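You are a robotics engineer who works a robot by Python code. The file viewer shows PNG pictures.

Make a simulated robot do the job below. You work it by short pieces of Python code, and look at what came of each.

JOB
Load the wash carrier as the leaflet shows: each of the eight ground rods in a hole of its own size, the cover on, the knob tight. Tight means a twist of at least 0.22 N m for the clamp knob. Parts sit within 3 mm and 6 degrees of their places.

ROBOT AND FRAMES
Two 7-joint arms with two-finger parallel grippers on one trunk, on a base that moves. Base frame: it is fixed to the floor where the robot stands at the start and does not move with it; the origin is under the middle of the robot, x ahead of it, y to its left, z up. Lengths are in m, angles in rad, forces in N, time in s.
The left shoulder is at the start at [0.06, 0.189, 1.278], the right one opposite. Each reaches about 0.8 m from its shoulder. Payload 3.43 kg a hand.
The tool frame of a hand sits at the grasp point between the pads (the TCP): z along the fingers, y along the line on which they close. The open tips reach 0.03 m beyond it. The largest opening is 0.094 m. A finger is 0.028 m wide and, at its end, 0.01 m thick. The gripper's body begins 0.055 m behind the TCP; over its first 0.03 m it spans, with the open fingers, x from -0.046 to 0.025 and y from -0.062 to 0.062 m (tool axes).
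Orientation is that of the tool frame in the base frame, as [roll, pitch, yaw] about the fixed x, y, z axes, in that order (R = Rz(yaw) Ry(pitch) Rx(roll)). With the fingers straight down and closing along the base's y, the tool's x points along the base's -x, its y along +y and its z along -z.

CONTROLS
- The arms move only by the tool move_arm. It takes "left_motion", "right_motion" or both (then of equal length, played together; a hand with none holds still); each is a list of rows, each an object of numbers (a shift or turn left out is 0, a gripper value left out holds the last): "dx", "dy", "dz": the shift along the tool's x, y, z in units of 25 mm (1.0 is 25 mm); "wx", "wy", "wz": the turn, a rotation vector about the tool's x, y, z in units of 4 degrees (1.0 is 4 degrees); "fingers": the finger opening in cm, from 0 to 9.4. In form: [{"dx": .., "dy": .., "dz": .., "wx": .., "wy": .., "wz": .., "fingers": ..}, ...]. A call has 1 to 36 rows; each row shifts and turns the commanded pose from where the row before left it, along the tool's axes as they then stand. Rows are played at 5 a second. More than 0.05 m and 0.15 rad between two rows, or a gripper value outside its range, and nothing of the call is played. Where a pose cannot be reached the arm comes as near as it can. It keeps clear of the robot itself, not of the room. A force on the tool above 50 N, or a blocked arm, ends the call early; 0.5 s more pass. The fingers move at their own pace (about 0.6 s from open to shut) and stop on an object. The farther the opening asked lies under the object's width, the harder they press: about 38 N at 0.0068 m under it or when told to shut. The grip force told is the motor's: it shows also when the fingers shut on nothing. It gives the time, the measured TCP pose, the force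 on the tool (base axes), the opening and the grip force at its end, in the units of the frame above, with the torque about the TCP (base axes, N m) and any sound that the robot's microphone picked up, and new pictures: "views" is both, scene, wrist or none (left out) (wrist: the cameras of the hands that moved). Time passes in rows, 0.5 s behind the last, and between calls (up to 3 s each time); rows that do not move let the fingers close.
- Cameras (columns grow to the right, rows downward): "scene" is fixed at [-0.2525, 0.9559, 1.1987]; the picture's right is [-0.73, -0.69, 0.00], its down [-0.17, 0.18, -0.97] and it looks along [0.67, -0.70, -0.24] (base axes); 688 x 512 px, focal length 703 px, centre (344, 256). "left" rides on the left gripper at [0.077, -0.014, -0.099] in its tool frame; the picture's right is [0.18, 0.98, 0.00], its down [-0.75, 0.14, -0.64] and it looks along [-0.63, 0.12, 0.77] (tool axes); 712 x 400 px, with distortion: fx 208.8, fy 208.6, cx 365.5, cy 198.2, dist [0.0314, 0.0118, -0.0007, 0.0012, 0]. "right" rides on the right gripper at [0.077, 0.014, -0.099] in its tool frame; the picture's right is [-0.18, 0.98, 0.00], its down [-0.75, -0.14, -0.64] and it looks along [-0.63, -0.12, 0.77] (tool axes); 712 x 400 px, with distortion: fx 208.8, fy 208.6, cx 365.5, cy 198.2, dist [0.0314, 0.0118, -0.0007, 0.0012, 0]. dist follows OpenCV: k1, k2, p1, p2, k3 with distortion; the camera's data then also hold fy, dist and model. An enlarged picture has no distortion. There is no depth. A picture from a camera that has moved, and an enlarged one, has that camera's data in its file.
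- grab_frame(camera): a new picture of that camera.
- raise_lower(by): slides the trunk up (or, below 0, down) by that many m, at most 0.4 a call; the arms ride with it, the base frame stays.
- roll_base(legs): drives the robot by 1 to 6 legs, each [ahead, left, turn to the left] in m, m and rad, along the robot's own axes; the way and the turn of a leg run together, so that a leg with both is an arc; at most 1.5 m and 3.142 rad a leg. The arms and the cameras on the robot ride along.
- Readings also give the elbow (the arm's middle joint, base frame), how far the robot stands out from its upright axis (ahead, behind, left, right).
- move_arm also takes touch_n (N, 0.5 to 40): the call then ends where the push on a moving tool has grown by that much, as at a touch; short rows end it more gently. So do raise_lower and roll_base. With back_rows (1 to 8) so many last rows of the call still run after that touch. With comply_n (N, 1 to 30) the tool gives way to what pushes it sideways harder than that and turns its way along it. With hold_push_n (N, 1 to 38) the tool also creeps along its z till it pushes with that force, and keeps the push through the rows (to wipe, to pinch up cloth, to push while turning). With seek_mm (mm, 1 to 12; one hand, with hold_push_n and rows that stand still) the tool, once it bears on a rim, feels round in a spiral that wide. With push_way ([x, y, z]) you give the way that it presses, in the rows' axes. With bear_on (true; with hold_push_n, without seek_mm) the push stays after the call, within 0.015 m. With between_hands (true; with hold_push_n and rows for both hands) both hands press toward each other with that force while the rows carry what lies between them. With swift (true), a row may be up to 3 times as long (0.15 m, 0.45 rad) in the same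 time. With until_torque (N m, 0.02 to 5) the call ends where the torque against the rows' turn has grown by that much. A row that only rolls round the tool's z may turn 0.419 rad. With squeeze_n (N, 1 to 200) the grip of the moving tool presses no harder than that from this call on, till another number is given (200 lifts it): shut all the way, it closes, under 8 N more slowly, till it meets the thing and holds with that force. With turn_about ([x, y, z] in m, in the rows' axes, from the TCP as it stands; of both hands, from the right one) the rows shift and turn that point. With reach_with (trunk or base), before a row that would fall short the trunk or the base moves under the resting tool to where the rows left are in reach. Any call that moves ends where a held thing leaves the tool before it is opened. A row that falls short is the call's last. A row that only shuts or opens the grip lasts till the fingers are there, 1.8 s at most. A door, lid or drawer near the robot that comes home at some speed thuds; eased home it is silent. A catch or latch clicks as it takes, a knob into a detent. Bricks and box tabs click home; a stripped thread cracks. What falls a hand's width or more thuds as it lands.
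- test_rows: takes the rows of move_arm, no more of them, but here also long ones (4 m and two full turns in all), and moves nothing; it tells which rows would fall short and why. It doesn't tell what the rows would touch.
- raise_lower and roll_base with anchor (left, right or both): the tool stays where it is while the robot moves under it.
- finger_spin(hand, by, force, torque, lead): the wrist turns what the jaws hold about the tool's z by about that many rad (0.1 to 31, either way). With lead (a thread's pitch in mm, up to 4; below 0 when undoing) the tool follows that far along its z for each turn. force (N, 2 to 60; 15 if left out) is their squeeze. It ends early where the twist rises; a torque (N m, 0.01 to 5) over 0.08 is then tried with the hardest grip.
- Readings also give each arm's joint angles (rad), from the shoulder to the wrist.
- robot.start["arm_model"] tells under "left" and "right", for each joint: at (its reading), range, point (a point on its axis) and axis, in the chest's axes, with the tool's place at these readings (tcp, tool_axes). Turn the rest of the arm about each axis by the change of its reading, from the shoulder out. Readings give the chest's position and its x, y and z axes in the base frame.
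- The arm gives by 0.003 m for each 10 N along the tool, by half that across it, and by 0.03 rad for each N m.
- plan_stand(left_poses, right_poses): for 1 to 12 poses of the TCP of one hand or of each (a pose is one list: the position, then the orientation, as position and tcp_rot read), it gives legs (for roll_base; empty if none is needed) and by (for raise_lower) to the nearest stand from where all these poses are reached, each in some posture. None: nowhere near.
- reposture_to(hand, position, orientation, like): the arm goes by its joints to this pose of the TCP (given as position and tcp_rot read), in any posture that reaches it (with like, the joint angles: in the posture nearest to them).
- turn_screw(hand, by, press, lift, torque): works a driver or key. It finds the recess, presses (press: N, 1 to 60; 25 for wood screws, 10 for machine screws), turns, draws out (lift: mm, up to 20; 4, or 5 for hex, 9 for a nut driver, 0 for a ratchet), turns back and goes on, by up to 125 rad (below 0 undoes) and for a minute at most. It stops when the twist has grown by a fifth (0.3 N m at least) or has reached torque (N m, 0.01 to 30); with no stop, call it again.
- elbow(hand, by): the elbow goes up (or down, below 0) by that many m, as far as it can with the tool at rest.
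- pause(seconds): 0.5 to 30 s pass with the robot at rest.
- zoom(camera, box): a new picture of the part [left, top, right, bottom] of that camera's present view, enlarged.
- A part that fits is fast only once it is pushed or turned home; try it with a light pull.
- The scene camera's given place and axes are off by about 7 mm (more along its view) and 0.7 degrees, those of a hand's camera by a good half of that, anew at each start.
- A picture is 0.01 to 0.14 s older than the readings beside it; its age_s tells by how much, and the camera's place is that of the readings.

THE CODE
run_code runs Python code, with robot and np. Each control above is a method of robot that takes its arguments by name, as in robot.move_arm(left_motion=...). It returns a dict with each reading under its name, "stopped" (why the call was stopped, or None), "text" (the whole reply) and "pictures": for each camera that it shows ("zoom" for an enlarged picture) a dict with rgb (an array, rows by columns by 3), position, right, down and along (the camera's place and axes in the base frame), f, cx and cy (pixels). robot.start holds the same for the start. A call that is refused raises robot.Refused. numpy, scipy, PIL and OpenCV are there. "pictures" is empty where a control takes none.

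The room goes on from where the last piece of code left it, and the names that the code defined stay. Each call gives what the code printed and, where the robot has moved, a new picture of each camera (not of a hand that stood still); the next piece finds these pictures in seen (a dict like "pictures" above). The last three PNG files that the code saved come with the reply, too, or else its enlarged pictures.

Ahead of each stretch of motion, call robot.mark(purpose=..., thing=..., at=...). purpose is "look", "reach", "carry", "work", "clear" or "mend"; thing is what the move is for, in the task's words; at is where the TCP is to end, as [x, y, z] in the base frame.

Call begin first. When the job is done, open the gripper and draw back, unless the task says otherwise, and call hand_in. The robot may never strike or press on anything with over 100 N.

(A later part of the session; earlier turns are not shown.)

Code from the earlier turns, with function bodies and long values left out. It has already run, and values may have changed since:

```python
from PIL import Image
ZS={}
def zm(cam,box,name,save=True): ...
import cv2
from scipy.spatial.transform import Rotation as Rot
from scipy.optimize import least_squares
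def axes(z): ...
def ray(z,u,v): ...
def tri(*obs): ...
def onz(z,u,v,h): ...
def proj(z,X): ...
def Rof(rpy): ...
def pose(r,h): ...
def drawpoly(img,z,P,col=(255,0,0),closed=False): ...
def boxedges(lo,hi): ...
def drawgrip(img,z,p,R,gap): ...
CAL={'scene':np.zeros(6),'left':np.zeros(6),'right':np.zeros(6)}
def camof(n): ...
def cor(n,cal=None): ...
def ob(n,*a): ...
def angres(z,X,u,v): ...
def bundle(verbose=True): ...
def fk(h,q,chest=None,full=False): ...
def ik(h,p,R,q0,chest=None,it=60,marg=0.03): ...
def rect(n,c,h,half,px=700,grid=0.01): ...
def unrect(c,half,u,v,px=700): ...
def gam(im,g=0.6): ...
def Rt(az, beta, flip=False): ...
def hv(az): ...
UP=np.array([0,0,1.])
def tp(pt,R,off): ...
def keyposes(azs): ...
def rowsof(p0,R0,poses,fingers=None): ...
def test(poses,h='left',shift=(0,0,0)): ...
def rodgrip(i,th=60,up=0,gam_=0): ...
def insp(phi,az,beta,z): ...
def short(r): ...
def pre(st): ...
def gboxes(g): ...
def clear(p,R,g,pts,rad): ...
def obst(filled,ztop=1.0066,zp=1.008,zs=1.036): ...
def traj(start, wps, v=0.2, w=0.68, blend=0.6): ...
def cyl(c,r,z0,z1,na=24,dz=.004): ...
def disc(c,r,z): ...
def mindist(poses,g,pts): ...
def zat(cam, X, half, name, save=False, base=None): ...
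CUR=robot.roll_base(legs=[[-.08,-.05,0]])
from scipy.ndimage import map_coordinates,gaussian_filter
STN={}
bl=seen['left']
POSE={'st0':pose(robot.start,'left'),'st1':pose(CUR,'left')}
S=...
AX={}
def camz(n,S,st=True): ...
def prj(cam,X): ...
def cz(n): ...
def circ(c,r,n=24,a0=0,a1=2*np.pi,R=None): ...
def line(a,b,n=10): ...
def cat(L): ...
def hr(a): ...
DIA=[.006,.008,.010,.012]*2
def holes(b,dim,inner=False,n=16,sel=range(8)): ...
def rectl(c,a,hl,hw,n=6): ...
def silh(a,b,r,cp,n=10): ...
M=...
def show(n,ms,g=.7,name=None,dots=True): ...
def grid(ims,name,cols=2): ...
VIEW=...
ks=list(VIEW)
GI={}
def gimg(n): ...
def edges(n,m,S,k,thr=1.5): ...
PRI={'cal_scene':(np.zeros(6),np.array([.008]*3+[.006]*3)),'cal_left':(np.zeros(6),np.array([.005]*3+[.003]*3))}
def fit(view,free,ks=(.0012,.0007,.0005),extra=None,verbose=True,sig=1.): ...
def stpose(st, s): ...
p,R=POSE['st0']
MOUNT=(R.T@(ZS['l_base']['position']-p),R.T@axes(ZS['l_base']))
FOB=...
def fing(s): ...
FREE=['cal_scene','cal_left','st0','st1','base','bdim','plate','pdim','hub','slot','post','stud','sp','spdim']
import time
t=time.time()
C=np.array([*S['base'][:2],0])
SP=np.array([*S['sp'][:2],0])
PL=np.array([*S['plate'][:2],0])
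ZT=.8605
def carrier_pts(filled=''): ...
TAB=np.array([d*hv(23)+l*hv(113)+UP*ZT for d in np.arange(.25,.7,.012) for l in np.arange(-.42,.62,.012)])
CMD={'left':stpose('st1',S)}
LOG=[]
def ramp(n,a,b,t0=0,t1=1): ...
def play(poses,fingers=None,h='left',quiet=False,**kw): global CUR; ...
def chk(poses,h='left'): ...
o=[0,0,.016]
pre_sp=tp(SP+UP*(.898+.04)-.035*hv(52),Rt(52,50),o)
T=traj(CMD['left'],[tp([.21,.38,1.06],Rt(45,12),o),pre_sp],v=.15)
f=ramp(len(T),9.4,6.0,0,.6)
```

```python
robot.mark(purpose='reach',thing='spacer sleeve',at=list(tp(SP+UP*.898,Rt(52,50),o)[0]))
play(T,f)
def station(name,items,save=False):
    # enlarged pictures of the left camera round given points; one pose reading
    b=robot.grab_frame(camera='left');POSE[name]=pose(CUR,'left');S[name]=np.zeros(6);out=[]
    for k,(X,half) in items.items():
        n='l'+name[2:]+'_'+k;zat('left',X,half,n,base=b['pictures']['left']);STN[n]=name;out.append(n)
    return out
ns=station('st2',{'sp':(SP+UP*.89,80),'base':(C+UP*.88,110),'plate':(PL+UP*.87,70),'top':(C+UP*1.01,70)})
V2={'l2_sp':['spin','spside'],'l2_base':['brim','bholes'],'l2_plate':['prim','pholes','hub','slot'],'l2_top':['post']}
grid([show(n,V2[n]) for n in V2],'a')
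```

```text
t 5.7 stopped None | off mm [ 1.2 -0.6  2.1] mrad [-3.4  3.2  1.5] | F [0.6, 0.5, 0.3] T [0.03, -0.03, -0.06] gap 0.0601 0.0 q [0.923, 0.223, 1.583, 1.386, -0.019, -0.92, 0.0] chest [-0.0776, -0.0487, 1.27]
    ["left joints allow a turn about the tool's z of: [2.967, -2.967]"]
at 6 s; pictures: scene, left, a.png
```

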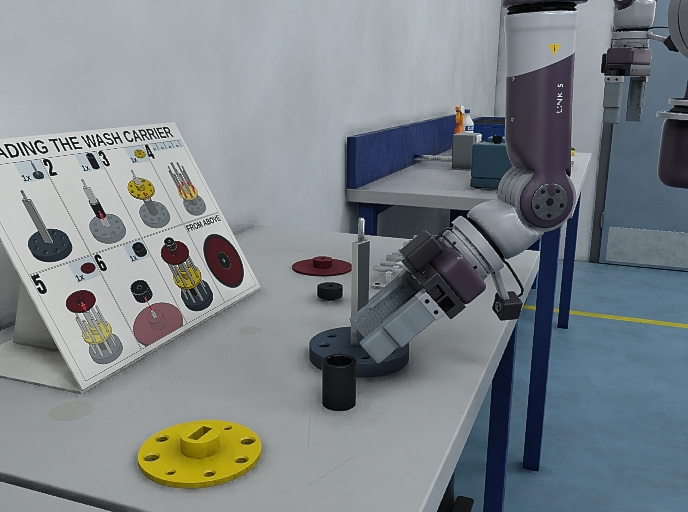

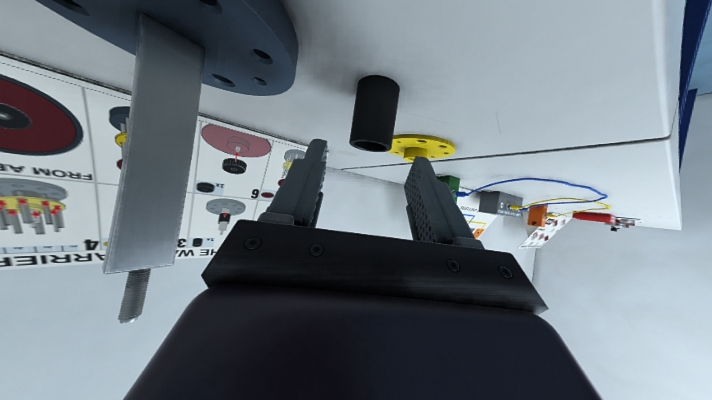

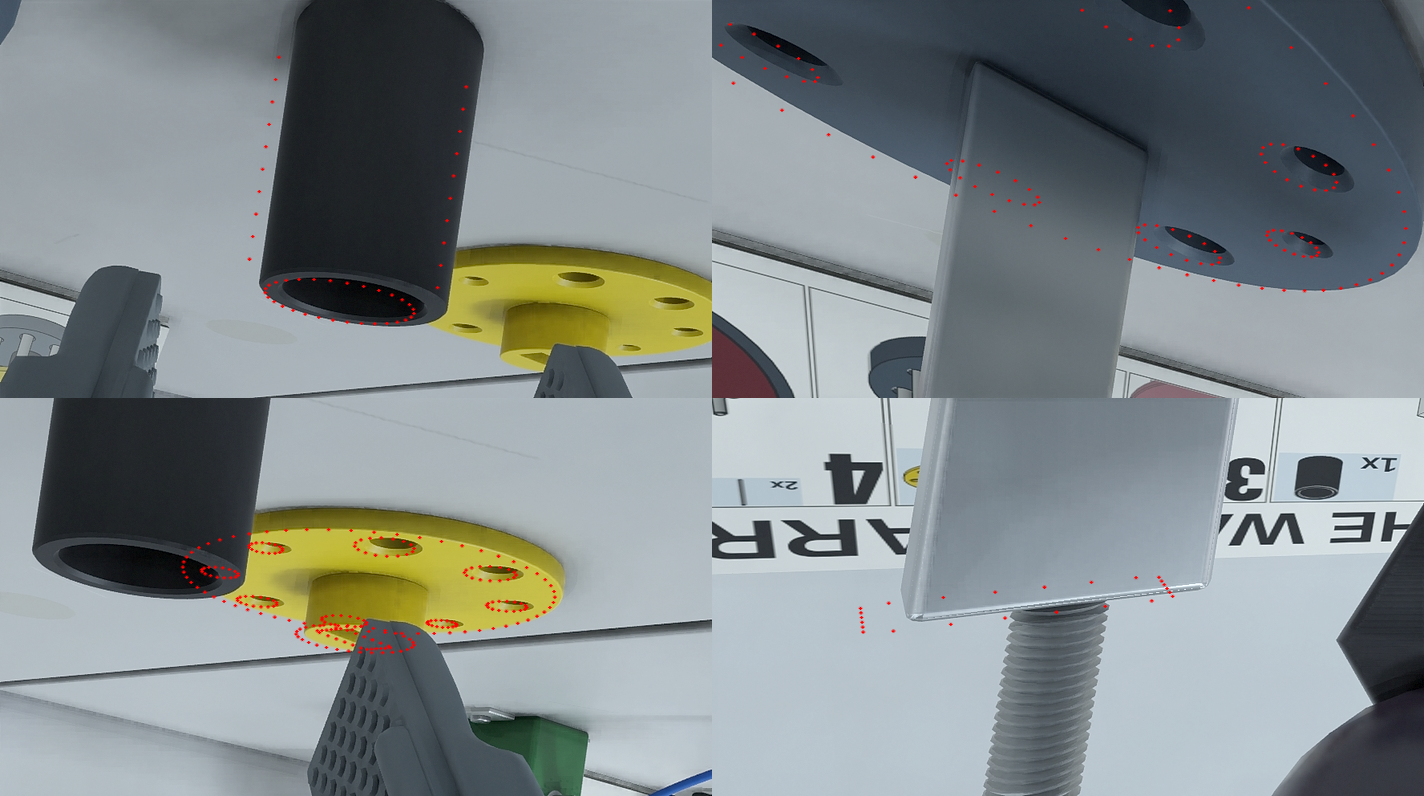

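```python
zm('scene',[335,295,435,375],'s2_lfing',False)
def holec(b,dim,k): return b[:3]+dim[1]*hr(b[3]+k*np.pi/4)
def coarse(st,obs):
    def f(x):
        s={**S,st:x};return np.concatenate([(prj(camz(n,s),X)[0]-[u,v]) for n,X,u,v in obs]+[x/.004])
    r=least_squares(f,S[st],x_scale=.001);S[st]=r.x;print(st,r.x,np.round(r.fun[:-6],1))
b=S['base']
coarse('st2',[('l2_sp',S['sp'],354,298),('l2_base',holec(b,S['bdim'],1),605,168),('l2_base',holec(b,S['bdim'],0),593,244),('l2_base',holec(b,S['bdim'],7),486,246),('l2_base',holec(b,S['bdim'],5),70,53),
   ('l2_plate',holec(S['plate'],S['pdim'],3),392,147),('l2_top',b[:3]+UP*S['post'][2]+.012*hr(b[3])+.005*hr(b[3]+np.pi/2),497,187)])
M['postv']=lambda S,cp:cat([line(S['base'][:3]+q+UP*.01,S['base'][:3]+q+UP*.125,14) for q in silpost(S,cp)])
def silpost(S,cp):
    b=S['base'];Q=[a*(S['postw'][0]-.0005)*hr(b[3])+c*(S['postw'][1]-.0005)*hr(b[3]+np.pi/2) for a in(1,-1) for c in(1,-1)]
    w=b[:3]-cp;s=np.cross(UP,w);s/=np.linalg.norm(s);k=[(q@s)/((q+w)[:2]@w[:2]) for q in Q]
    return [Q[np.argmax(k)]+.0005*s,Q[np.argmin(k)]-.0005*s]
S['postw']=np.array([.012,.005])
V2={'l2_sp':['spin','spside'],'l2_base':['brim','bholes','postv'],'l2_plate':['prim','pholes'],'l2_top':['postv']}
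VIEW.update(V2);VIEW['s_top']=['post','stud','postv'];VIEW['s_base']=['brim','bholes','postv'];VIEW['l1_top']=['post','stud','postv']
FREE=['cal_scene','cal_left','st0','st1','st2','base','bdim','plate','pdim','hub','slot','post','postw','stud','sp','spdim']
fit(V2,['st2'],verbose=False);fit(VIEW,FREE,extra=fing,ks=(.0007,.0005))
grid([show(n,V2[n]) for n in V2],'a')
ims=[]
for n,st,g in (('s1_lfing','st1',.0938),('s2_lfing','st2',.060)):
    img=gam(ZS[n]['rgb']).copy();drawgrip(img,cz(n),*stpose(st,S),g);ims.append(img)
grid(ims,'b')
```

```text
st2 [ 0.0017 -0.0009  0.0006 -0.0024  0.0013 -0.0011] [-1.5  1.  -0.8 -0.8  1.6 -1.4 -4.2 -1.5  2.7 -0.4  0.3 -0.1  0.6  1.6]
cal_scene [-0.0046 -0.0052 -0.0129 -0.0023  0.0007  0.0008] +- [0.82 1.73 0.74 1.55 0.97 2.75]
cal_left [-0.0024  0.0027 -0.0023 -0.002   0.0003 -0.0011] +- [0.92 1.46 1.17 0.41 0.34 0.6 ]
st0 [ 0.0005  0.0007  0.0003  0.0005 -0.0001 -0.0002] +- [0.92 0.81 0.86 0.62 0.68 0.61]
st1 [-0.0004 -0.0005 -0.0001  0.0008 -0.0005 -0.0001] +- [0.91 0.81 0.85 0.64 0.63 0.66]
st2 [-0.0001 -0.0002  0.     -0.0013  0.     -0.0006] +- [0.92 0.9  1.04 0.68 0.75 0.67]
base [0.2969 0.3567 0.8796 1.6892] +- [0.7  0.66 0.89 2.04]
bdim [0.0614 0.0437 0.0002 0.0021] +- [0.21 0.16 0.01 0.05]
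plate [0.2453 0.6269 0.8655 1.9111] +- [0.82 1.13 0.94 2.06]
pdim [0.0554 0.0438 0.0002 0.0016] +- [0.2  0.16 0.01 0.04]
hub [0.0178 0.0156] +- [0.1  0.09]
slot [0.0123 0.0053] +- [0.13 0.11]
post [0.0116 0.0047 0.129 ] +- [0.13 0.12 0.45]
postw [0.0119 0.0047] +- [0.08 0.13]
stud [0.003  0.1571] +- [0.1  0.54]
sp [0.2277 0.463  0.9094] +- [0.7  0.75 0.83]
spdim [0.0178 0.0143] +- [0.07 0.07]
l_base/brim:60,0.3 l_base/bholes:113,0.1 l_base/post:23,0.3 l_base/stud:13,0.4 l1_base/brim:50,0.3 l1_base/bholes:105,0.1 l1_top/post:23,0.5 l1_top/stud:16,0.4 l1_top/postv:24,0.2 s_base/brim:49,0.4 s_base/bholes:87,0.3 s_base/postv:11,0.1 s_top/post:23,0.9 s_top/stud:15,0.2 s_top/postv:6,0.1 l_plate/prim:60,0.5 l_plate/pholes:114,0.2 l_plate/hub:30,0.2 l_plate/slot:24,0.1 l1_plate/prim:60,0.7 l1_plate/pholes:119,0.2 l1_plate/hub:30,0.2 l1_plate/slot:24,0.1 s_plate/prim:60,1.0 s_plate/pholes:112,0.2 s_plate/hub:29,0.6 s_plate/slot:24,0.2 l_spacer/spin:30,0.2 l_spacer/spside:20,0.2 l1_sp/spin:29,0.5 l1_sp/spside:20,0.3 s_spacer/spin:29,0.2 s_spacer/spside:20,0.5 l2_sp/spin:28,0.1 l2_sp/spside:20,0.1 l2_base/brim:28,0.6 l2_base/bholes:68,0.2 l2_base/postv:9,0.1 l2_plate/prim:47,0.6 l2_plate/pholes:104,0.3 l2_top/postv:4,0.2
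at 6 s; pictures: a.png, b.png
```

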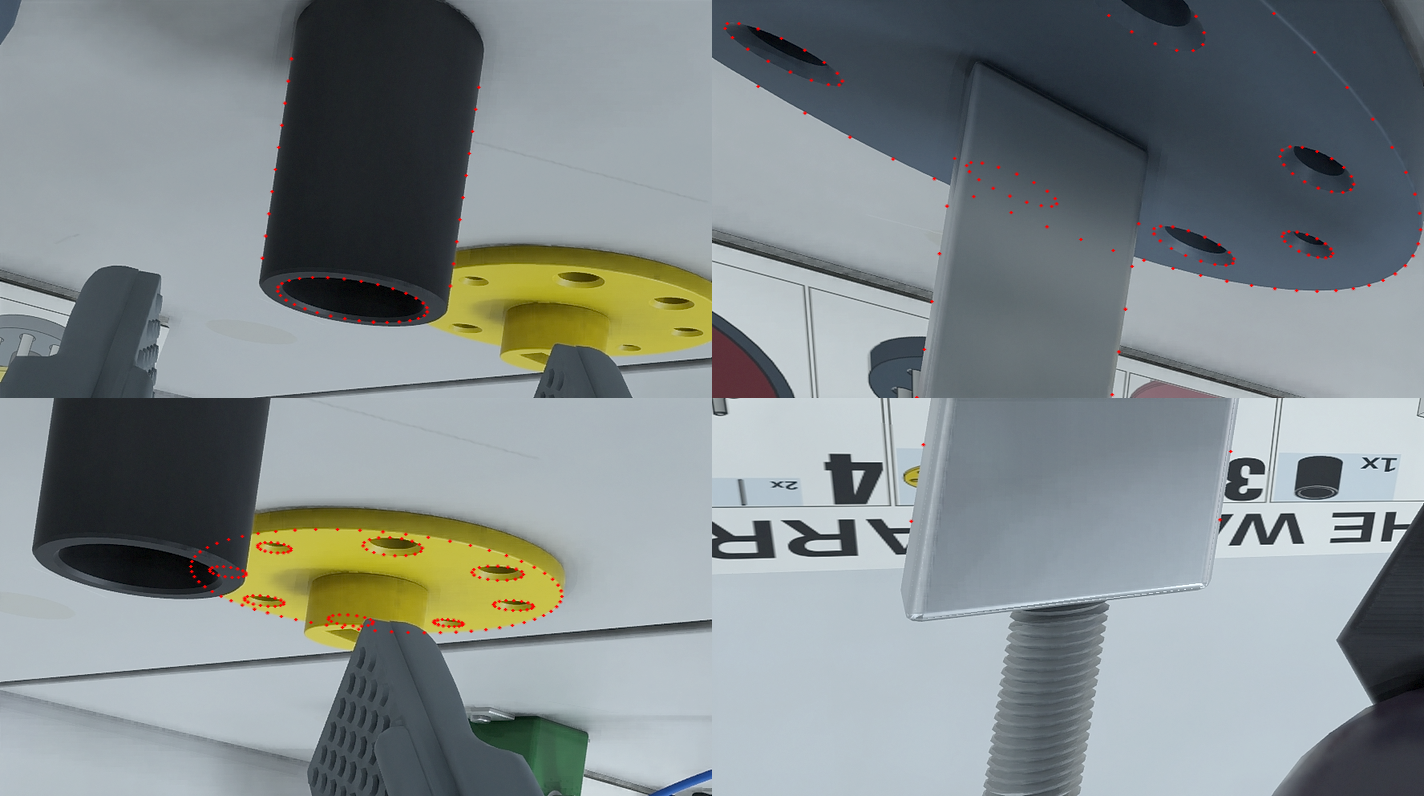

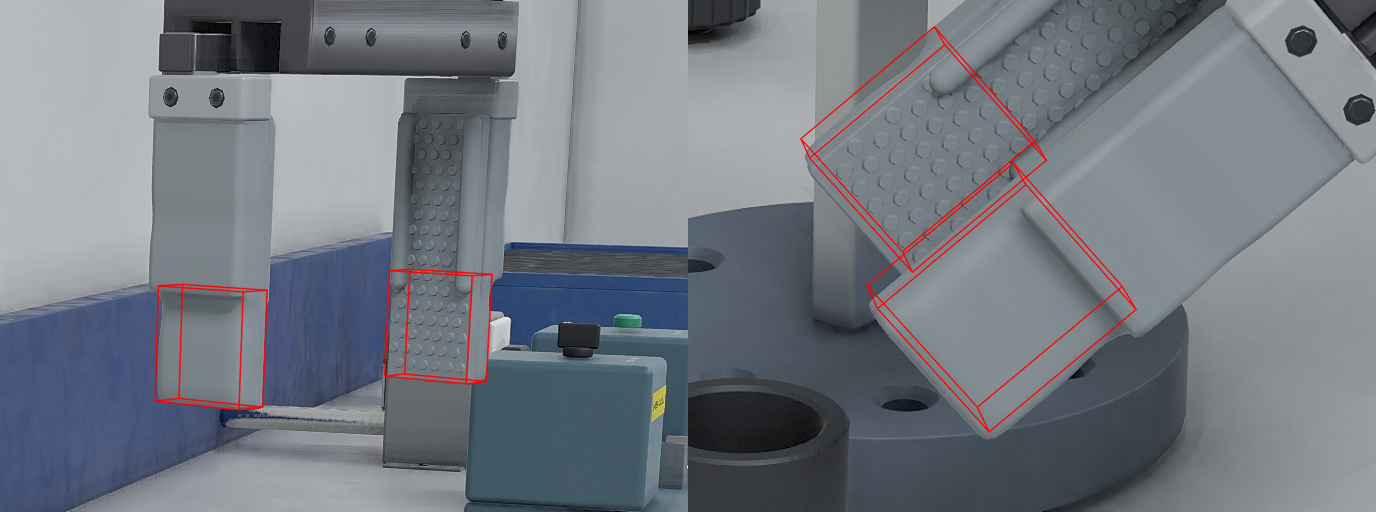

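```python
S['gscr']=np.array([.024,.022,.041,-.064]);S['hscr']=np.array([.007,.017,-.049]);S['ftip']=np.array([.0135,.03])
PRI['ftip']=(np.array([.0137,.03]),np.array([.0004,.0004]))
def bs(k): return lambda s:np.array([s['gscr'][0],[s['gscr'][2],s['gscr'][1],-s['gscr'][1],-s['gscr'][2]][k],s['gscr'][3]])
def hs(sx,g): return lambda s:np.array([sx*s['hscr'][0],g/2+s['hscr'][1],s['hscr'][2]])
def ft(sx,y): return lambda s:np.array([sx*s['ftip'][0],y,s['ftip'][1]])
FOB=[('st0','s_lfing',ft(-1,-.0469),431,440,.0006),('st0','s_lfing',ft(1,-.0469),525,448,.0006),('st0','s_lfing',ft(1,.0469),220,479,.0006),
     ('st0','l_fing',ft(1,-.0469),249,46,.0006),('st0','l_fing',ft(1,.0469),498,91,.0006),('st2','s2_lfing',ft(-1,-.03),118,164,.0006),
     ('st2','l2_sp',ft(1,-.03),162,274,.0006),('st2','l2_sp',ft(1,.03),551,345,.0006)]
for st,n,pts in (('st0','s_lgrip',[(251,221),(285,222),(365,223),(396,224)]),('st1','s1_lfing',[(330,36),(371,37),(466,40),(503,41)]),('st0','l_fing',[(615,292),(524,282),(276,254),(162,242)])):
    FOB+=[(st,n,bs(k),*pts[k],.0003) for k in range(4)]
for st,n,g,pts in (('st0','s_lfing',.0938,[(91,74),(145,76)]),('st1','s1_lfing',.0938,[(170,97),(217,98)]),('st2','s2_lfing',.06,[(612,41),(671,109)])):
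    FOB+=[(st,n,hs(sx,g),*pts[k],.0003) for k,sx in enumerate((-1,1))]
def fing(s):
    r=[]
    for st,n,q,u,v,sg in FOB:
        p,R=stpose(st,s);cam=camz(n,s);X=p+R@q(s);r.append((prj(cam,X)[0]-[u,v])*np.linalg.norm(X-cam[0])/cam[2]['f']/sg)
    return np.concatenate(r)
FREE+=['gscr','hscr','ftip']
fit(VIEW,FREE,extra=fing,ks=(.0005,));print(np.round(fing(S),1))
def dpose(a,b): return np.round(1000*(a[0]-b[0]),1),np.round(1000*Rot.from_matrix(a[1]@b[1].T).as_rotvec(),1)
print('actual-cmd',dpose(stpose('st2',S),CMD['left']))
```

```text
cal_scene [-0.0062 -0.0034 -0.0132 -0.0042 -0.0012  0.0024] +- [0.77 1.58 0.64 1.38 0.95 2.61]
cal_left [-0.0027  0.0002 -0.0016 -0.0022  0.0011 -0.001 ] +- [0.87 1.29 1.08 0.17 0.34 0.59]
st0 [ 0.0005  0.0011  0.0002  0.0006  0.     -0.0006] +- [0.82 0.75 0.82 0.61 0.66 0.59]
st1 [-0.0011  0.0003  0.0005  0.0009 -0.0008 -0.0005] +- [0.8  0.75 0.81 0.63 0.6  0.62]
st2 [-0.0001 -0.0003 -0.0007 -0.0018 -0.0006 -0.0003] +- [0.9  0.89 0.97 0.67 0.7  0.65]
base [0.2978 0.3563 0.8801 1.6876] +- [0.62 0.61 0.91 1.95]
bdim [0.0614 0.0437 0.0002 0.0021] +- [0.2  0.15 0.01 0.04]
plate [0.2467 0.6263 0.8662 1.9097] +- [0.74 1.05 0.95 1.94]
pdim [0.0554 0.0437 0.0002 0.0016] +- [0.19 0.15 0.01 0.04]
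hub [0.0178 0.0156] +- [0.1  0.09]
slot [0.0123 0.0053] +- [0.13 0.11]
post [0.0117 0.0047 0.129 ] +- [0.13 0.12 0.42]
postw [0.0119 0.0047] +- [0.08 0.14]
stud [0.003 0.157] +- [0.09 0.51]
sp [0.2288 0.4626 0.9099] +- [0.64 0.69 0.85]
spdim [0.0178 0.0143] +- [0.07 0.06]
gscr [ 0.0234  0.0216  0.0393 -0.0636] +- [0.23 0.17 0.21 0.54]
hscr [ 0.0075  0.0168 -0.0478] +- [0.15 0.34 0.53]
ftip [0.0136 0.03  ] +- [0.22 0.38]
l_base/brim:60,0.3 l_base/bholes:113,0.1 l_base/post:23,0.4 l_base/stud:13,0.9 l1_base/brim:50,0.3 l1_base/bholes:105,0.1 l1_top/post:23,0.4 l1_top/stud:16,0.3 l1_top/postv:24,0.1 s_base/brim:49,0.8 s_base/bholes:87,0.2 s_base/postv:11,0.2 s_top/post:23,0.9 s_top/stud:15,0.2 s_top/postv:6,0.4 l_plate/prim:60,0.5 l_plate/pholes:112,0.2 l_plate/hub:30,0.2 l_plate/slot:24,0.1 l1_plate/prim:60,0.7 l1_plate/pholes:119,0.2 l1_plate/hub:30,0.2 l1_plate/slot:24,0.1 s_plate/prim:60,1.3 s_plate/pholes:112,0.2 s_plate/hub:29,0.6 s_plate/slot:24,0.2 l_spacer/spin:30,0.1 l_spacer/spside:20,0.2 l1_sp/spin:28,0.3 l1_sp/spside:20,0.1 s_spacer/spin:29,0.1 s_spacer/spside:20,0.5 l2_sp/spin:28,0.3 l2_sp/spside:20,0.0 l2_base/brim:28,0.5 l2_base/bholes:68,0.3 l2_base/postv:9,0.2 l2_plate/prim:47,0.8 l2_plate/pholes:104,0.3 l2_top/postv:4,0.3
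[-0.1 -0.5  0.2 -0.   1.3 -0.4  1.8 -0.4 -0.2 -2.   1.4  0.6 -2.1  0.8 -2.6 -0.2 -0.4 -0.2  0.3 -0.5  0.4  0.7  0.5  0.3 -0.6 -0.2 -0.4 -0.1 -0.1 -0.4 -0.2
 -0.4  0.1 -0.1  0.2 -0.2  0.4  0.1  0.9 -0.3 -0.5  0.9 -0.5  0.2  0.2  0.8 -0.1  0.8  0.7 -1.8  0.5 -1.2]
actual-cmd (array([ 2.6, -1.9,  1.8]), array([-3.7,  2.5,  1.1]))
at 6 s; pictures: none, as the robot has not moved
```

```python
C=np.array([*S['base'][:2],0]);SP=np.array([*S['sp'][:2],0]);PL=np.array([*S['plate'][:2],0]);ZT=.860
CMD['left']=stpose('st2',S)
g_sp=tp(SP+UP*.898,Rt(52,50),o)
T=traj(CMD['left'],[g_sp],v=.07)
print(mindist(T,.06,np.vstack([carrier_pts(),TAB,cyl(SP,.018,.86,.911)])))
robot.mark(purpose='reach',thing='spacer sleeve',at=list(g_sp[0]))
play(T,ramp(len(T),6,4.8))
play([g_sp],[0],squeeze_n=20)
ns=station('st3',{'sp':(SP+UP*.89,80),'base':(C+UP*.88,110),'plate':(PL+UP*.87,70)})
zm('scene',[300,330,400,415],'s3_sp',False)
V3={'l3_sp':['spside'],'l3_base':['brim','bholes','postv'],'s3_sp':['spin','spside'],'l3_plate':['prim','pholes']}
grid([show(n,V3[n]) for n in V3],'a')
```

```text
[24 19 13 11 12 12 12]
t 7.6 stopped None | off mm [-1.   3.6 -1.4] mrad [ 0.8 -1.1 -3.4] | F [-0.6, 0.0, 0.6] T [0.01, -0.02, 0.01] gap 0.0481 0.1 q [0.935, 0.553, 1.45, 1.169, -0.031, -0.908, -0.002] chest [-0.0779, -0.0477, 1.2725]
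    ["left joints allow a turn about the tool's z of: [2.967, -2.967]"]
t 8.9 stopped None | off mm [-0.9  3.1 -1.1] mrad [ 6.  -1.  -2.5] | F [-0.2, 1.0, -0.6] T [-0.01, 0.01, -0.01] gap 0.035 17.3 q [0.932, 0.552, 1.45, 1.171, -0.026, -0.909, -0.003] chest [-0.078, -0.0476, 1.2725]
    ["left joints allow a turn about the tool's z of: [2.967, -2.967]"]
at 9 s; pictures: scene, left, a.png
```

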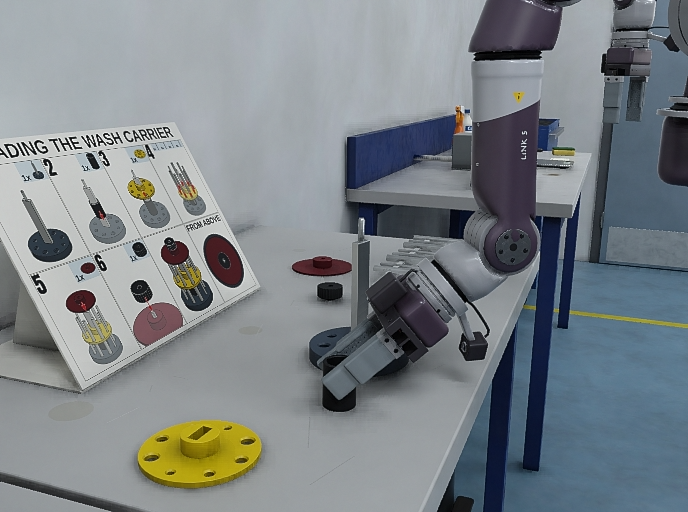

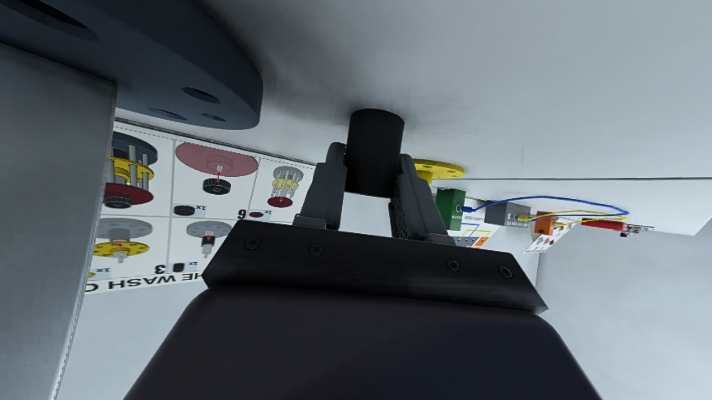

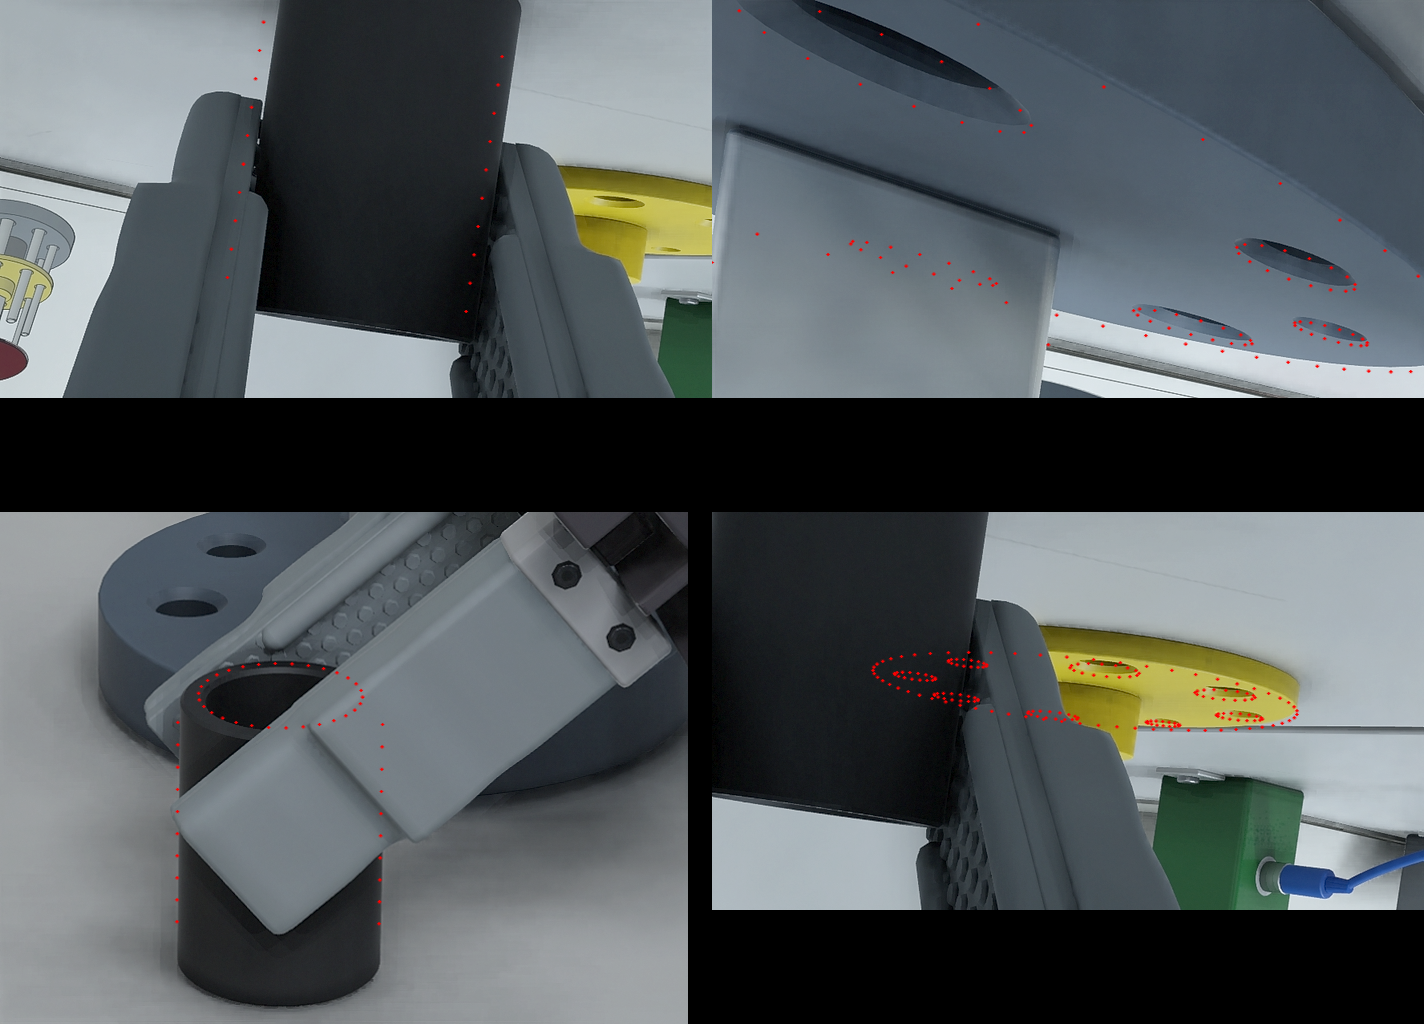

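```python
def fkr(r,h='left'):
    A=np.array(r['chest axes']).T;p,R=fk(h,r[h+'_joint angles'],np.zeros(3));return A@p+r['chest position'],A@R
for r in [robot.start]+LOG: print(dpose(fkr(r),pose(r,'left')),r['robot x, y, heading'],r['chest position'],np.round(r['chest axes'],4)[2],r['trunk travel left (down, up)'])
# held part: pose in the tool frame = [x,y,z of its top centre, lean about tool y, lean about the other level axis, yaw]
def held(key,st,S):
    p,R=stpose(st,S);v=S[key];Rh=HREF[key]@cv2.Rodrigues(v[3:6])[0];return p+R@v[:3],R@Rh
HREF={}
def newheld(key,st,X,Rw=np.eye(3)):
    p,R=stpose(st,S);HREF[key]=R.T@Rw;S[key]=np.r_[R.T@(X-p),0,0,0];PRI[key]=(S[key].copy(),np.array([.003,.0005,.003,.02,.02,.02]));PRI[key][0][1]=0
def spmodels(st):
    def a(S,cp): c,R=held('hsp',st,S);return circ(c,S['spdim'][1],30,R=R)
    def b(S,cp): c,R=held('hsp',st,S);return silh(c-R[:,2]*.047,c-R[:,2]*.003,S['spdim'][0],cp,14)
    M['spin'+st],M['spside'+st]=a,b
fit({'l3_base':['brim','bholes','postv'],'l3_plate':['prim','pholes']},['st3'],ks=(.002,.001,.0005))
newheld('hsp','st3',S['sp']);S['hsp'][1]=0;spmodels('st3')
V3={'l3_sp':['spsidest3'],'l3_base':['brim','bholes','postv'],'s3_sp':['spinst3','spsidest3'],'l3_plate':['prim','pholes']}
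FOB+=[('st3','s3_sp',hs(-1,.035),566,63,.0003),('st3','s3_sp',hs(1,.035),621,125,.0003)]
fit(V3,['st3','hsp'],extra=fing)
print(held('hsp','st3',S),dpose(stpose('st3',S),CMD['left']),fing(S)[-4:])
grid([show(n,V3[n]) for n in V3],'a')
```

```text
(array([-1.1, -0.6,  1.1]), array([-1.7,  0. , -1.6])) [0.0015, 0.0004, -0.001] [0.0026, -0.0001, 1.2769] [0.0011 0.     1.    ] [-0.85, 0.14]
(array([-0.7,  0.9, -0.1]), array([ 0.1, -2.3, -3.7])) [-0.0772, -0.0503, 0.002] [-0.0776, -0.0487, 1.27] [0.001  0.0003 1.    ] [-0.85, 0.14]
(array([-0.3,  1.4,  0.5]), array([ 3. , -1.6, -0.1])) [-0.0772, -0.0503, 0.002] [-0.0779, -0.0477, 1.2725] [0.0011 0.0004 1.    ] [-0.843, 0.147]
(array([-0.3,  1.5,  0.4]), array([-1.7, -1.2,  0.3])) [-0.0772, -0.0502, 0.002] [-0.078, -0.0476, 1.2725] [0.001  0.0005 1.    ] [-0.843, 0.147]
st3 [-0.0006 -0.0002 -0.0006  0.0004  0.0008 -0.0002] +- [0.75 0.92 0.63 0.26 0.17 0.15]
l3_base/brim:19,0.7 l3_base/bholes:60,0.1 l3_base/postv:1,0.8 l3_plate/prim:29,1.0 l3_plate/pholes:69,0.2
st3 [-0.0004  0.0001  0.0001  0.0001  0.0007  0.    ] +- [0.72 0.92 0.61 0.23 0.16 0.12]
hsp [-0.0072 -0.0005  0.0071  0.0044 -0.0114 -0.    ] +- [ 0.2   0.19  0.21  6.45  5.31 14.14]
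l3_sp/spsidest3:23,0.6 l3_base/brim:19,1.0 l3_base/bholes:60,0.2 l3_base/postv:1,1.2 s3_sp/spinst3:11,0.2 s3_sp/spsidest3:22,0.3 l3_plate/prim:30,0.9 l3_plate/pholes:70,0.4
(array([0.2267, 0.4637, 0.909 ]), array([[ 0.9999, -0.0002, -0.0107],
       [ 0.0002,  1.    , -0.0046],
       [ 0.0107,  0.0046,  0.9999]])) (array([-1.1,  3.3, -0.3]), array([ 6.4, -1.1, -2.3])) [0.6737 0.8565 0.6475 1.5527]
at 9 s; pictures: a.png
```

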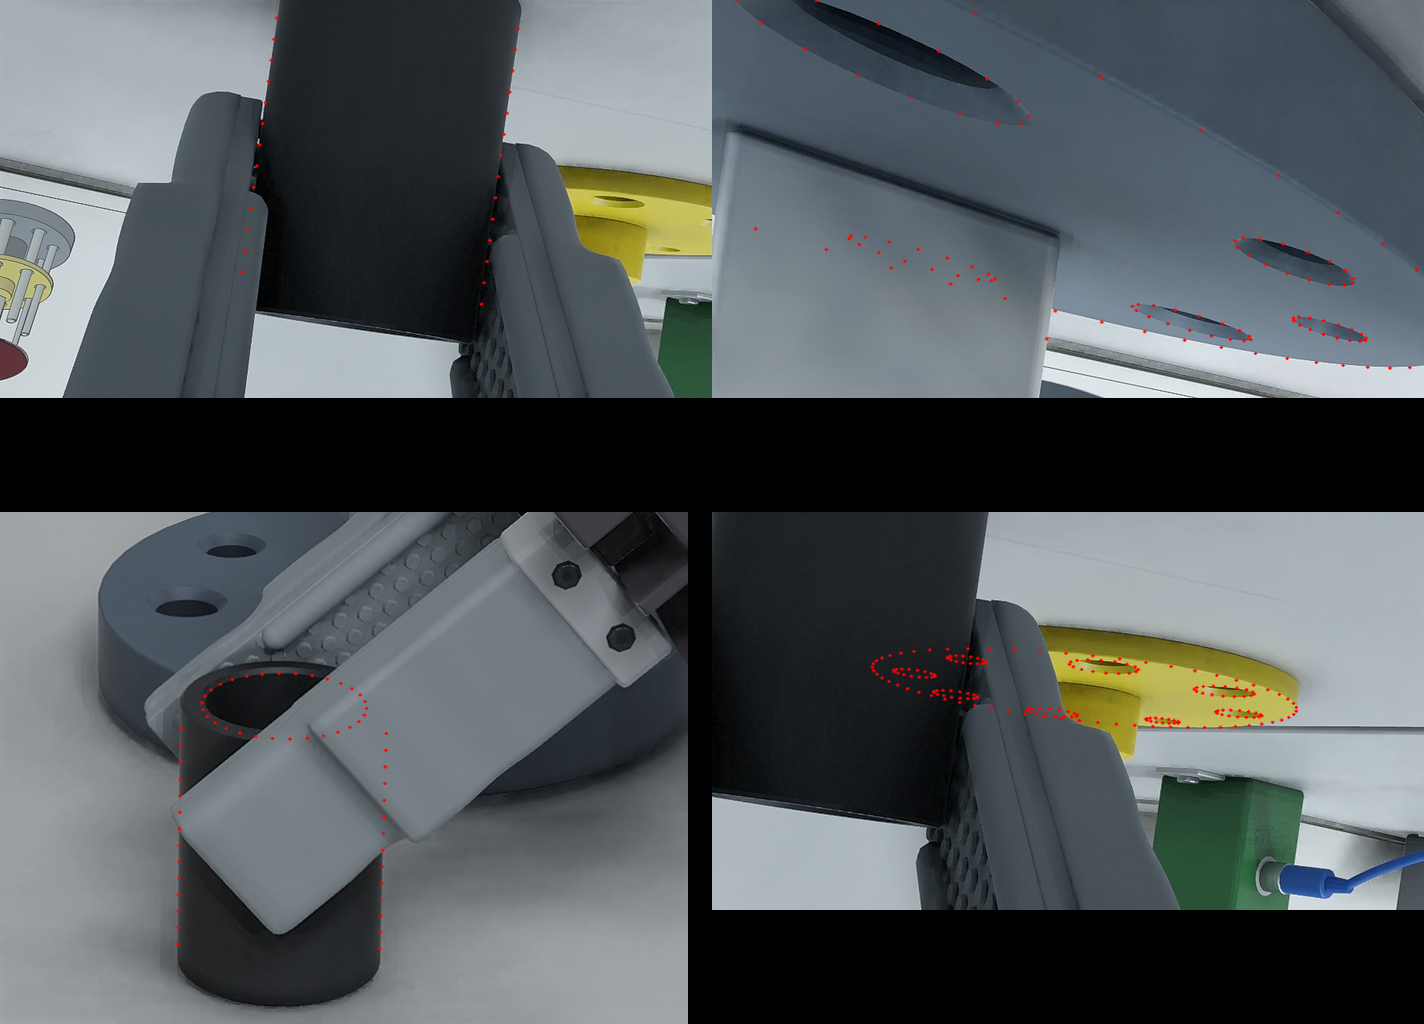

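```python
old=CMD['left'];a3=stpose('st3',S)
v=S['hsp'][:3].copy();v[1]=0
R5=Rt(50,50)
CMD['left']=(old[0]+np.array([-1.0,2.5,-.7])/1000,old[1])
T=traj(CMD['left'],[tp(SP+UP*1.06,R5,v),tp(SP*.6+C*.4+UP*1.108,R5,v),tp(C+UP*1.108,R5,v),tp(C+UP*1.10,R5,v)+(.03,),tp(C+UP*1.066,R5,v)+(.06,)],v=.17)
print(len(T),chk(T),mindist(T,.036,carrier_pts()))
print(np.array([[np.linalg.norm((p+R@v-C)[:2]),(p+R@v)[2]-.05] for p,R in T]).T)
robot.mark(purpose='carry',thing='spacer sleeve',at=list(tp(C+UP*.93,R5,v)[0]))
play(T)
ns=station('st4',{'sp':(C+UP*1.02,80),'base':(C+UP*.885,110)})
zm('scene',[320,180,410,270],'s4_sp',False);spmodels('st4')
V4={'l4_sp':['spsidest4','postv','post'],'l4_base':['brim','bholes','postv'],'s4_sp':['spinst4','spsidest4','postv']}
grid([show(n,V4[n]) for n in V4],'a')
```

```text
16 ok [35 46 46 52 58 64 66 54 42 38 35 30 21 16 14 14]
[[0.1285 0.1283 0.128  0.1275 0.1257 0.1168 0.1    0.0738 0.0439 0.0193 0.0045 0.     0.     0.     0.     0.    ]
 [0.865  0.8819 0.9092 0.9429 0.9761 1.0061 1.0318 1.048  1.0563 1.0564 1.0522 1.0443 1.0338 1.0243 1.0183 1.016 ]]
t 12.3 stopped None | off mm [-2.3 -1.  -0.6] mrad [ 5.1 -3.8 -2.6] | F [0.1, -0.7, -0.1] T [-0.01, 0.02, 0.01] gap 0.035 17.8 q [0.403, 0.052, 1.141, 1.868, 0.497, -0.806, -0.049] chest [-0.078, -0.0492, 1.2784]
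    ["left joints allow a turn about the tool's z of: [2.967, -3.142]"]
at 12 s; pictures: scene, left, a.png
```

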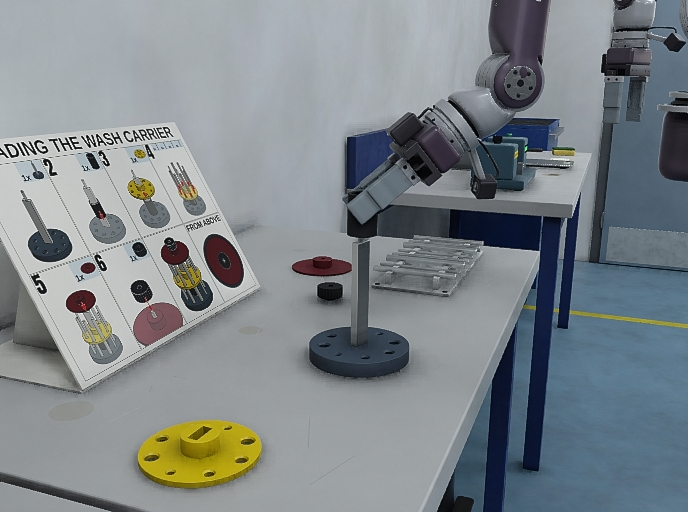

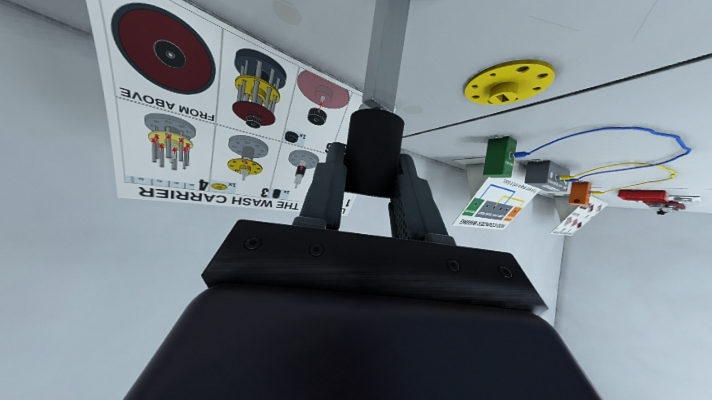

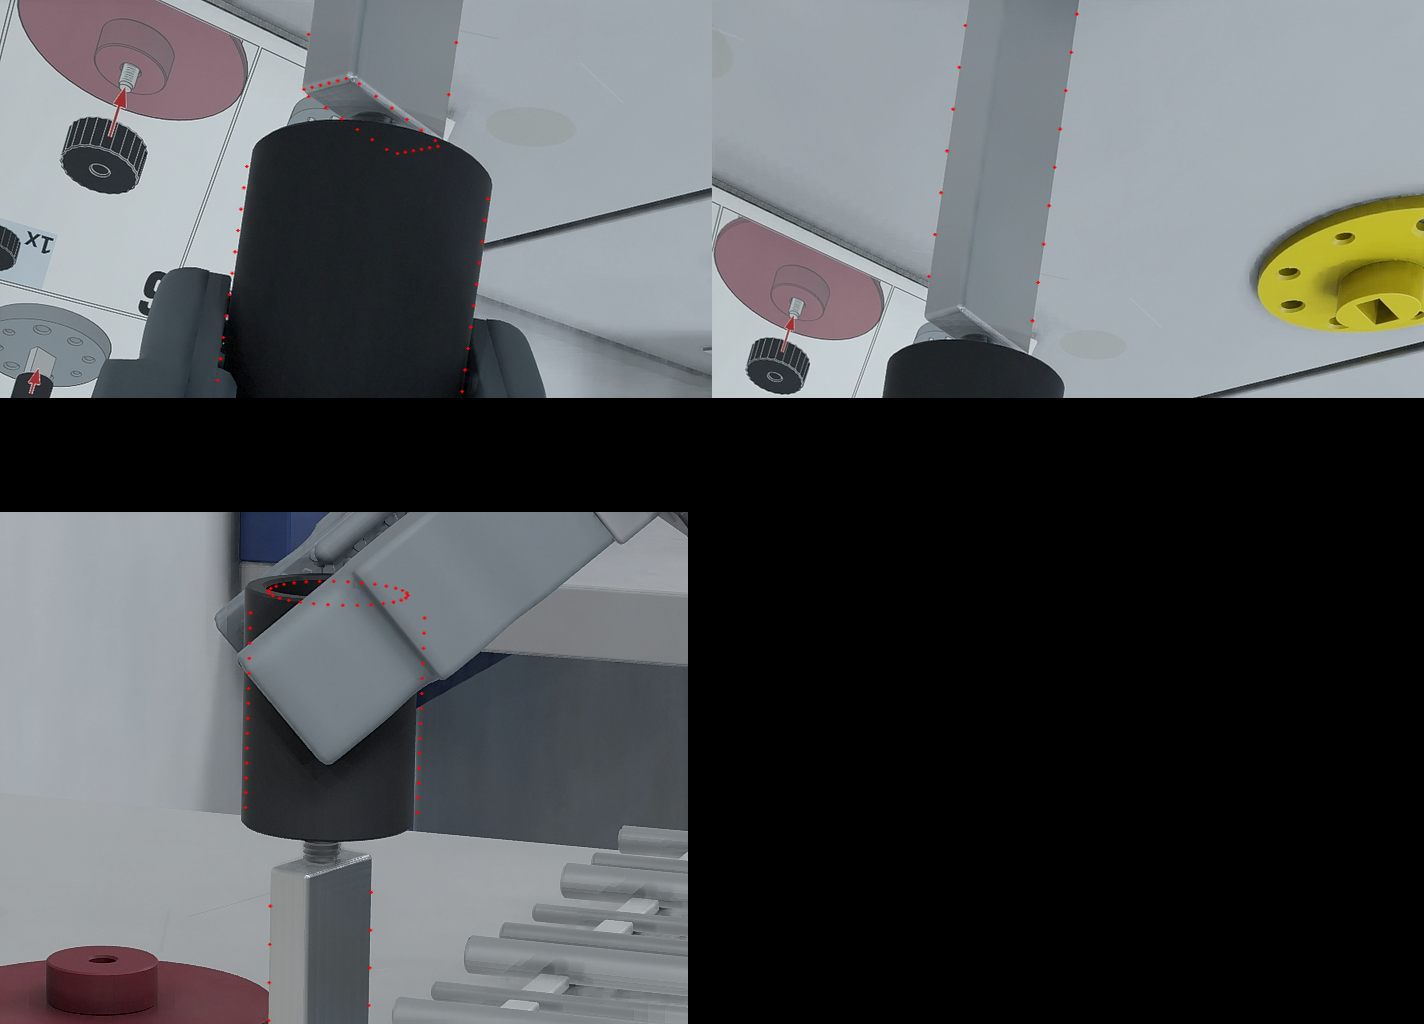

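```python
zat('left',PL+UP*.87,62,'l4_plate');STN['l4_plate']='st4'
V4={'l4_sp':['spsidest4','postv','post'],'l4_base':['postv'],'l4_plate':['prim','pholes','hub','slot'],'s4_sp':['spinst4','spsidest4','postv']}
fit({'l4_plate':V4['l4_plate'],'l4_base':['postv']},['st4'],ks=(.0015,.0007),verbose=False)
fit(V4,['st4','hsp'],ks=(.0015,.0007,.0005))
c,Rh=held('hsp','st4',S);print('top',c-C,'bottom',c-Rh[:,2]*.05-C,Rh[:,2],dpose(stpose('st4',S),CMD['left']))
grid([show(n,V4[n]) for n in V4],'a')
```

```text
st4 [ 0.0002  0.0006  0.0006 -0.0002 -0.0003 -0.    ] +- [0.7  0.67 0.71 0.14 0.23 0.34]
hsp [-0.0084 -0.0003  0.0075  0.0049 -0.0065  0.    ] +- [ 0.25  0.23  0.4   6.75  6.38 14.14]
l4_sp/spsidest4:19,0.4 l4_sp/postv:3,0.1 l4_sp/post:14,1.0 l4_base/postv:16,0.2 l4_plate/prim:60,0.7 l4_plate/pholes:112,0.2 l4_plate/hub:24,0.4 l4_plate/slot:24,0.2 s4_sp/spinst4:15,0.8 s4_sp/spsidest4:25,0.3 s4_sp/postv:7,0.4
top [-0.0013 -0.0005  1.0658] bottom [-0.0009 -0.0003  1.0158] [-0.0077 -0.0037  1.    ] (array([-2.1, -1.1, -0.9]), array([ 5.2, -3.1, -2. ]))
at 12 s; pictures: a.png
```

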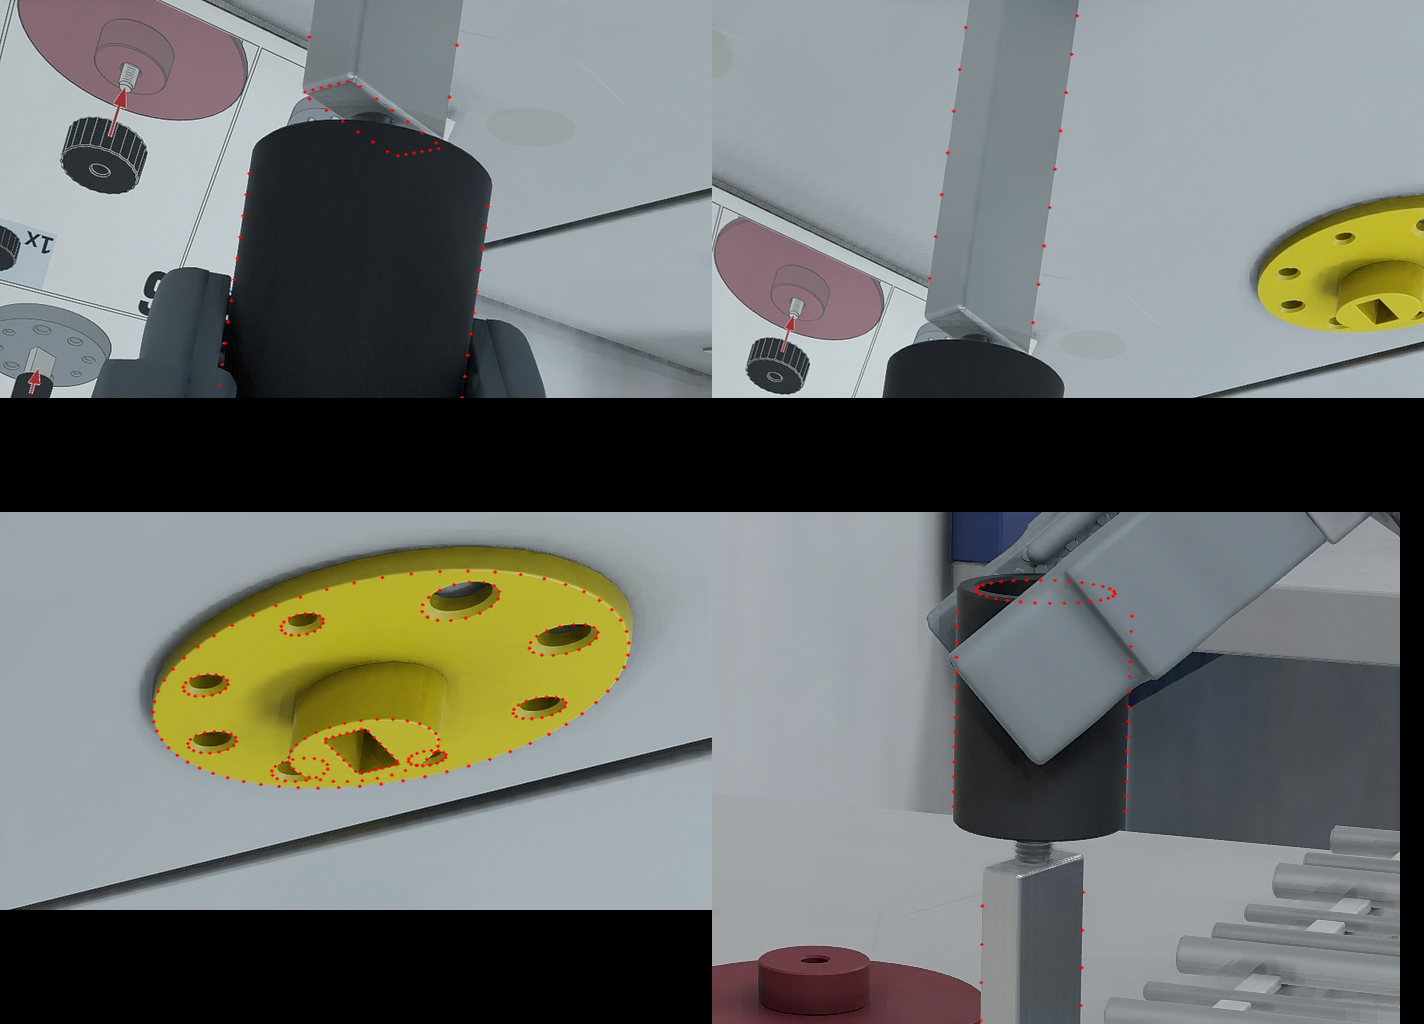

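```python
CMD['left']=stpose('st4',S);v=S['hsp'][:3].copy()
T=traj(CMD['left'],[tp(C+UP*1.062,R5,v)+(.01,),tp(C+UP*1.05,R5,v)+(.02,),tp(C+UP*.927,R5,v)+(.06,)],blend=.4)
print(len(T),chk(T),mindist(T,.036,carrier_pts()))
play(T,touch_n=6)
p,R=pose(CUR,'left');print('spacer top',p+R@v-C)
zm('scene',[305,280,425,380],'s5_sp')
```

```text
18 ok [13 13 14 14 14 11  6  6  6  6  6  6  6  6  6  6  6  6]
t 19.2 stopped stopped in row 18 (left hand): the force on the tool changed by as much as was asked; the commanded pose now lies on the row's line, as far along as the tool got | off mm [-0.2  1.   0.6] mrad [-2.8  5.4 -4.3] | F [0.7, -1.8, -0.7] T [-0.03, -0.01, -0.01] gap 0.035 17.8 q [0.41, 0.569, 1.288, 1.414, 0.417, -0.986, 0.068] chest [-0.0776, -0.0495, 1.2783]
    ["left joints allow a turn about the tool's z of: [3.142, -2.967]", "stopped in row 18 (left hand): the force on the tool changed by as much as was asked; the commanded pose now lies on the row's line, as far along as the tool got"]
spacer top [-0.0002  0.001   0.9276]
at 19 s; pictures: scene, left, s5_sp.png
```

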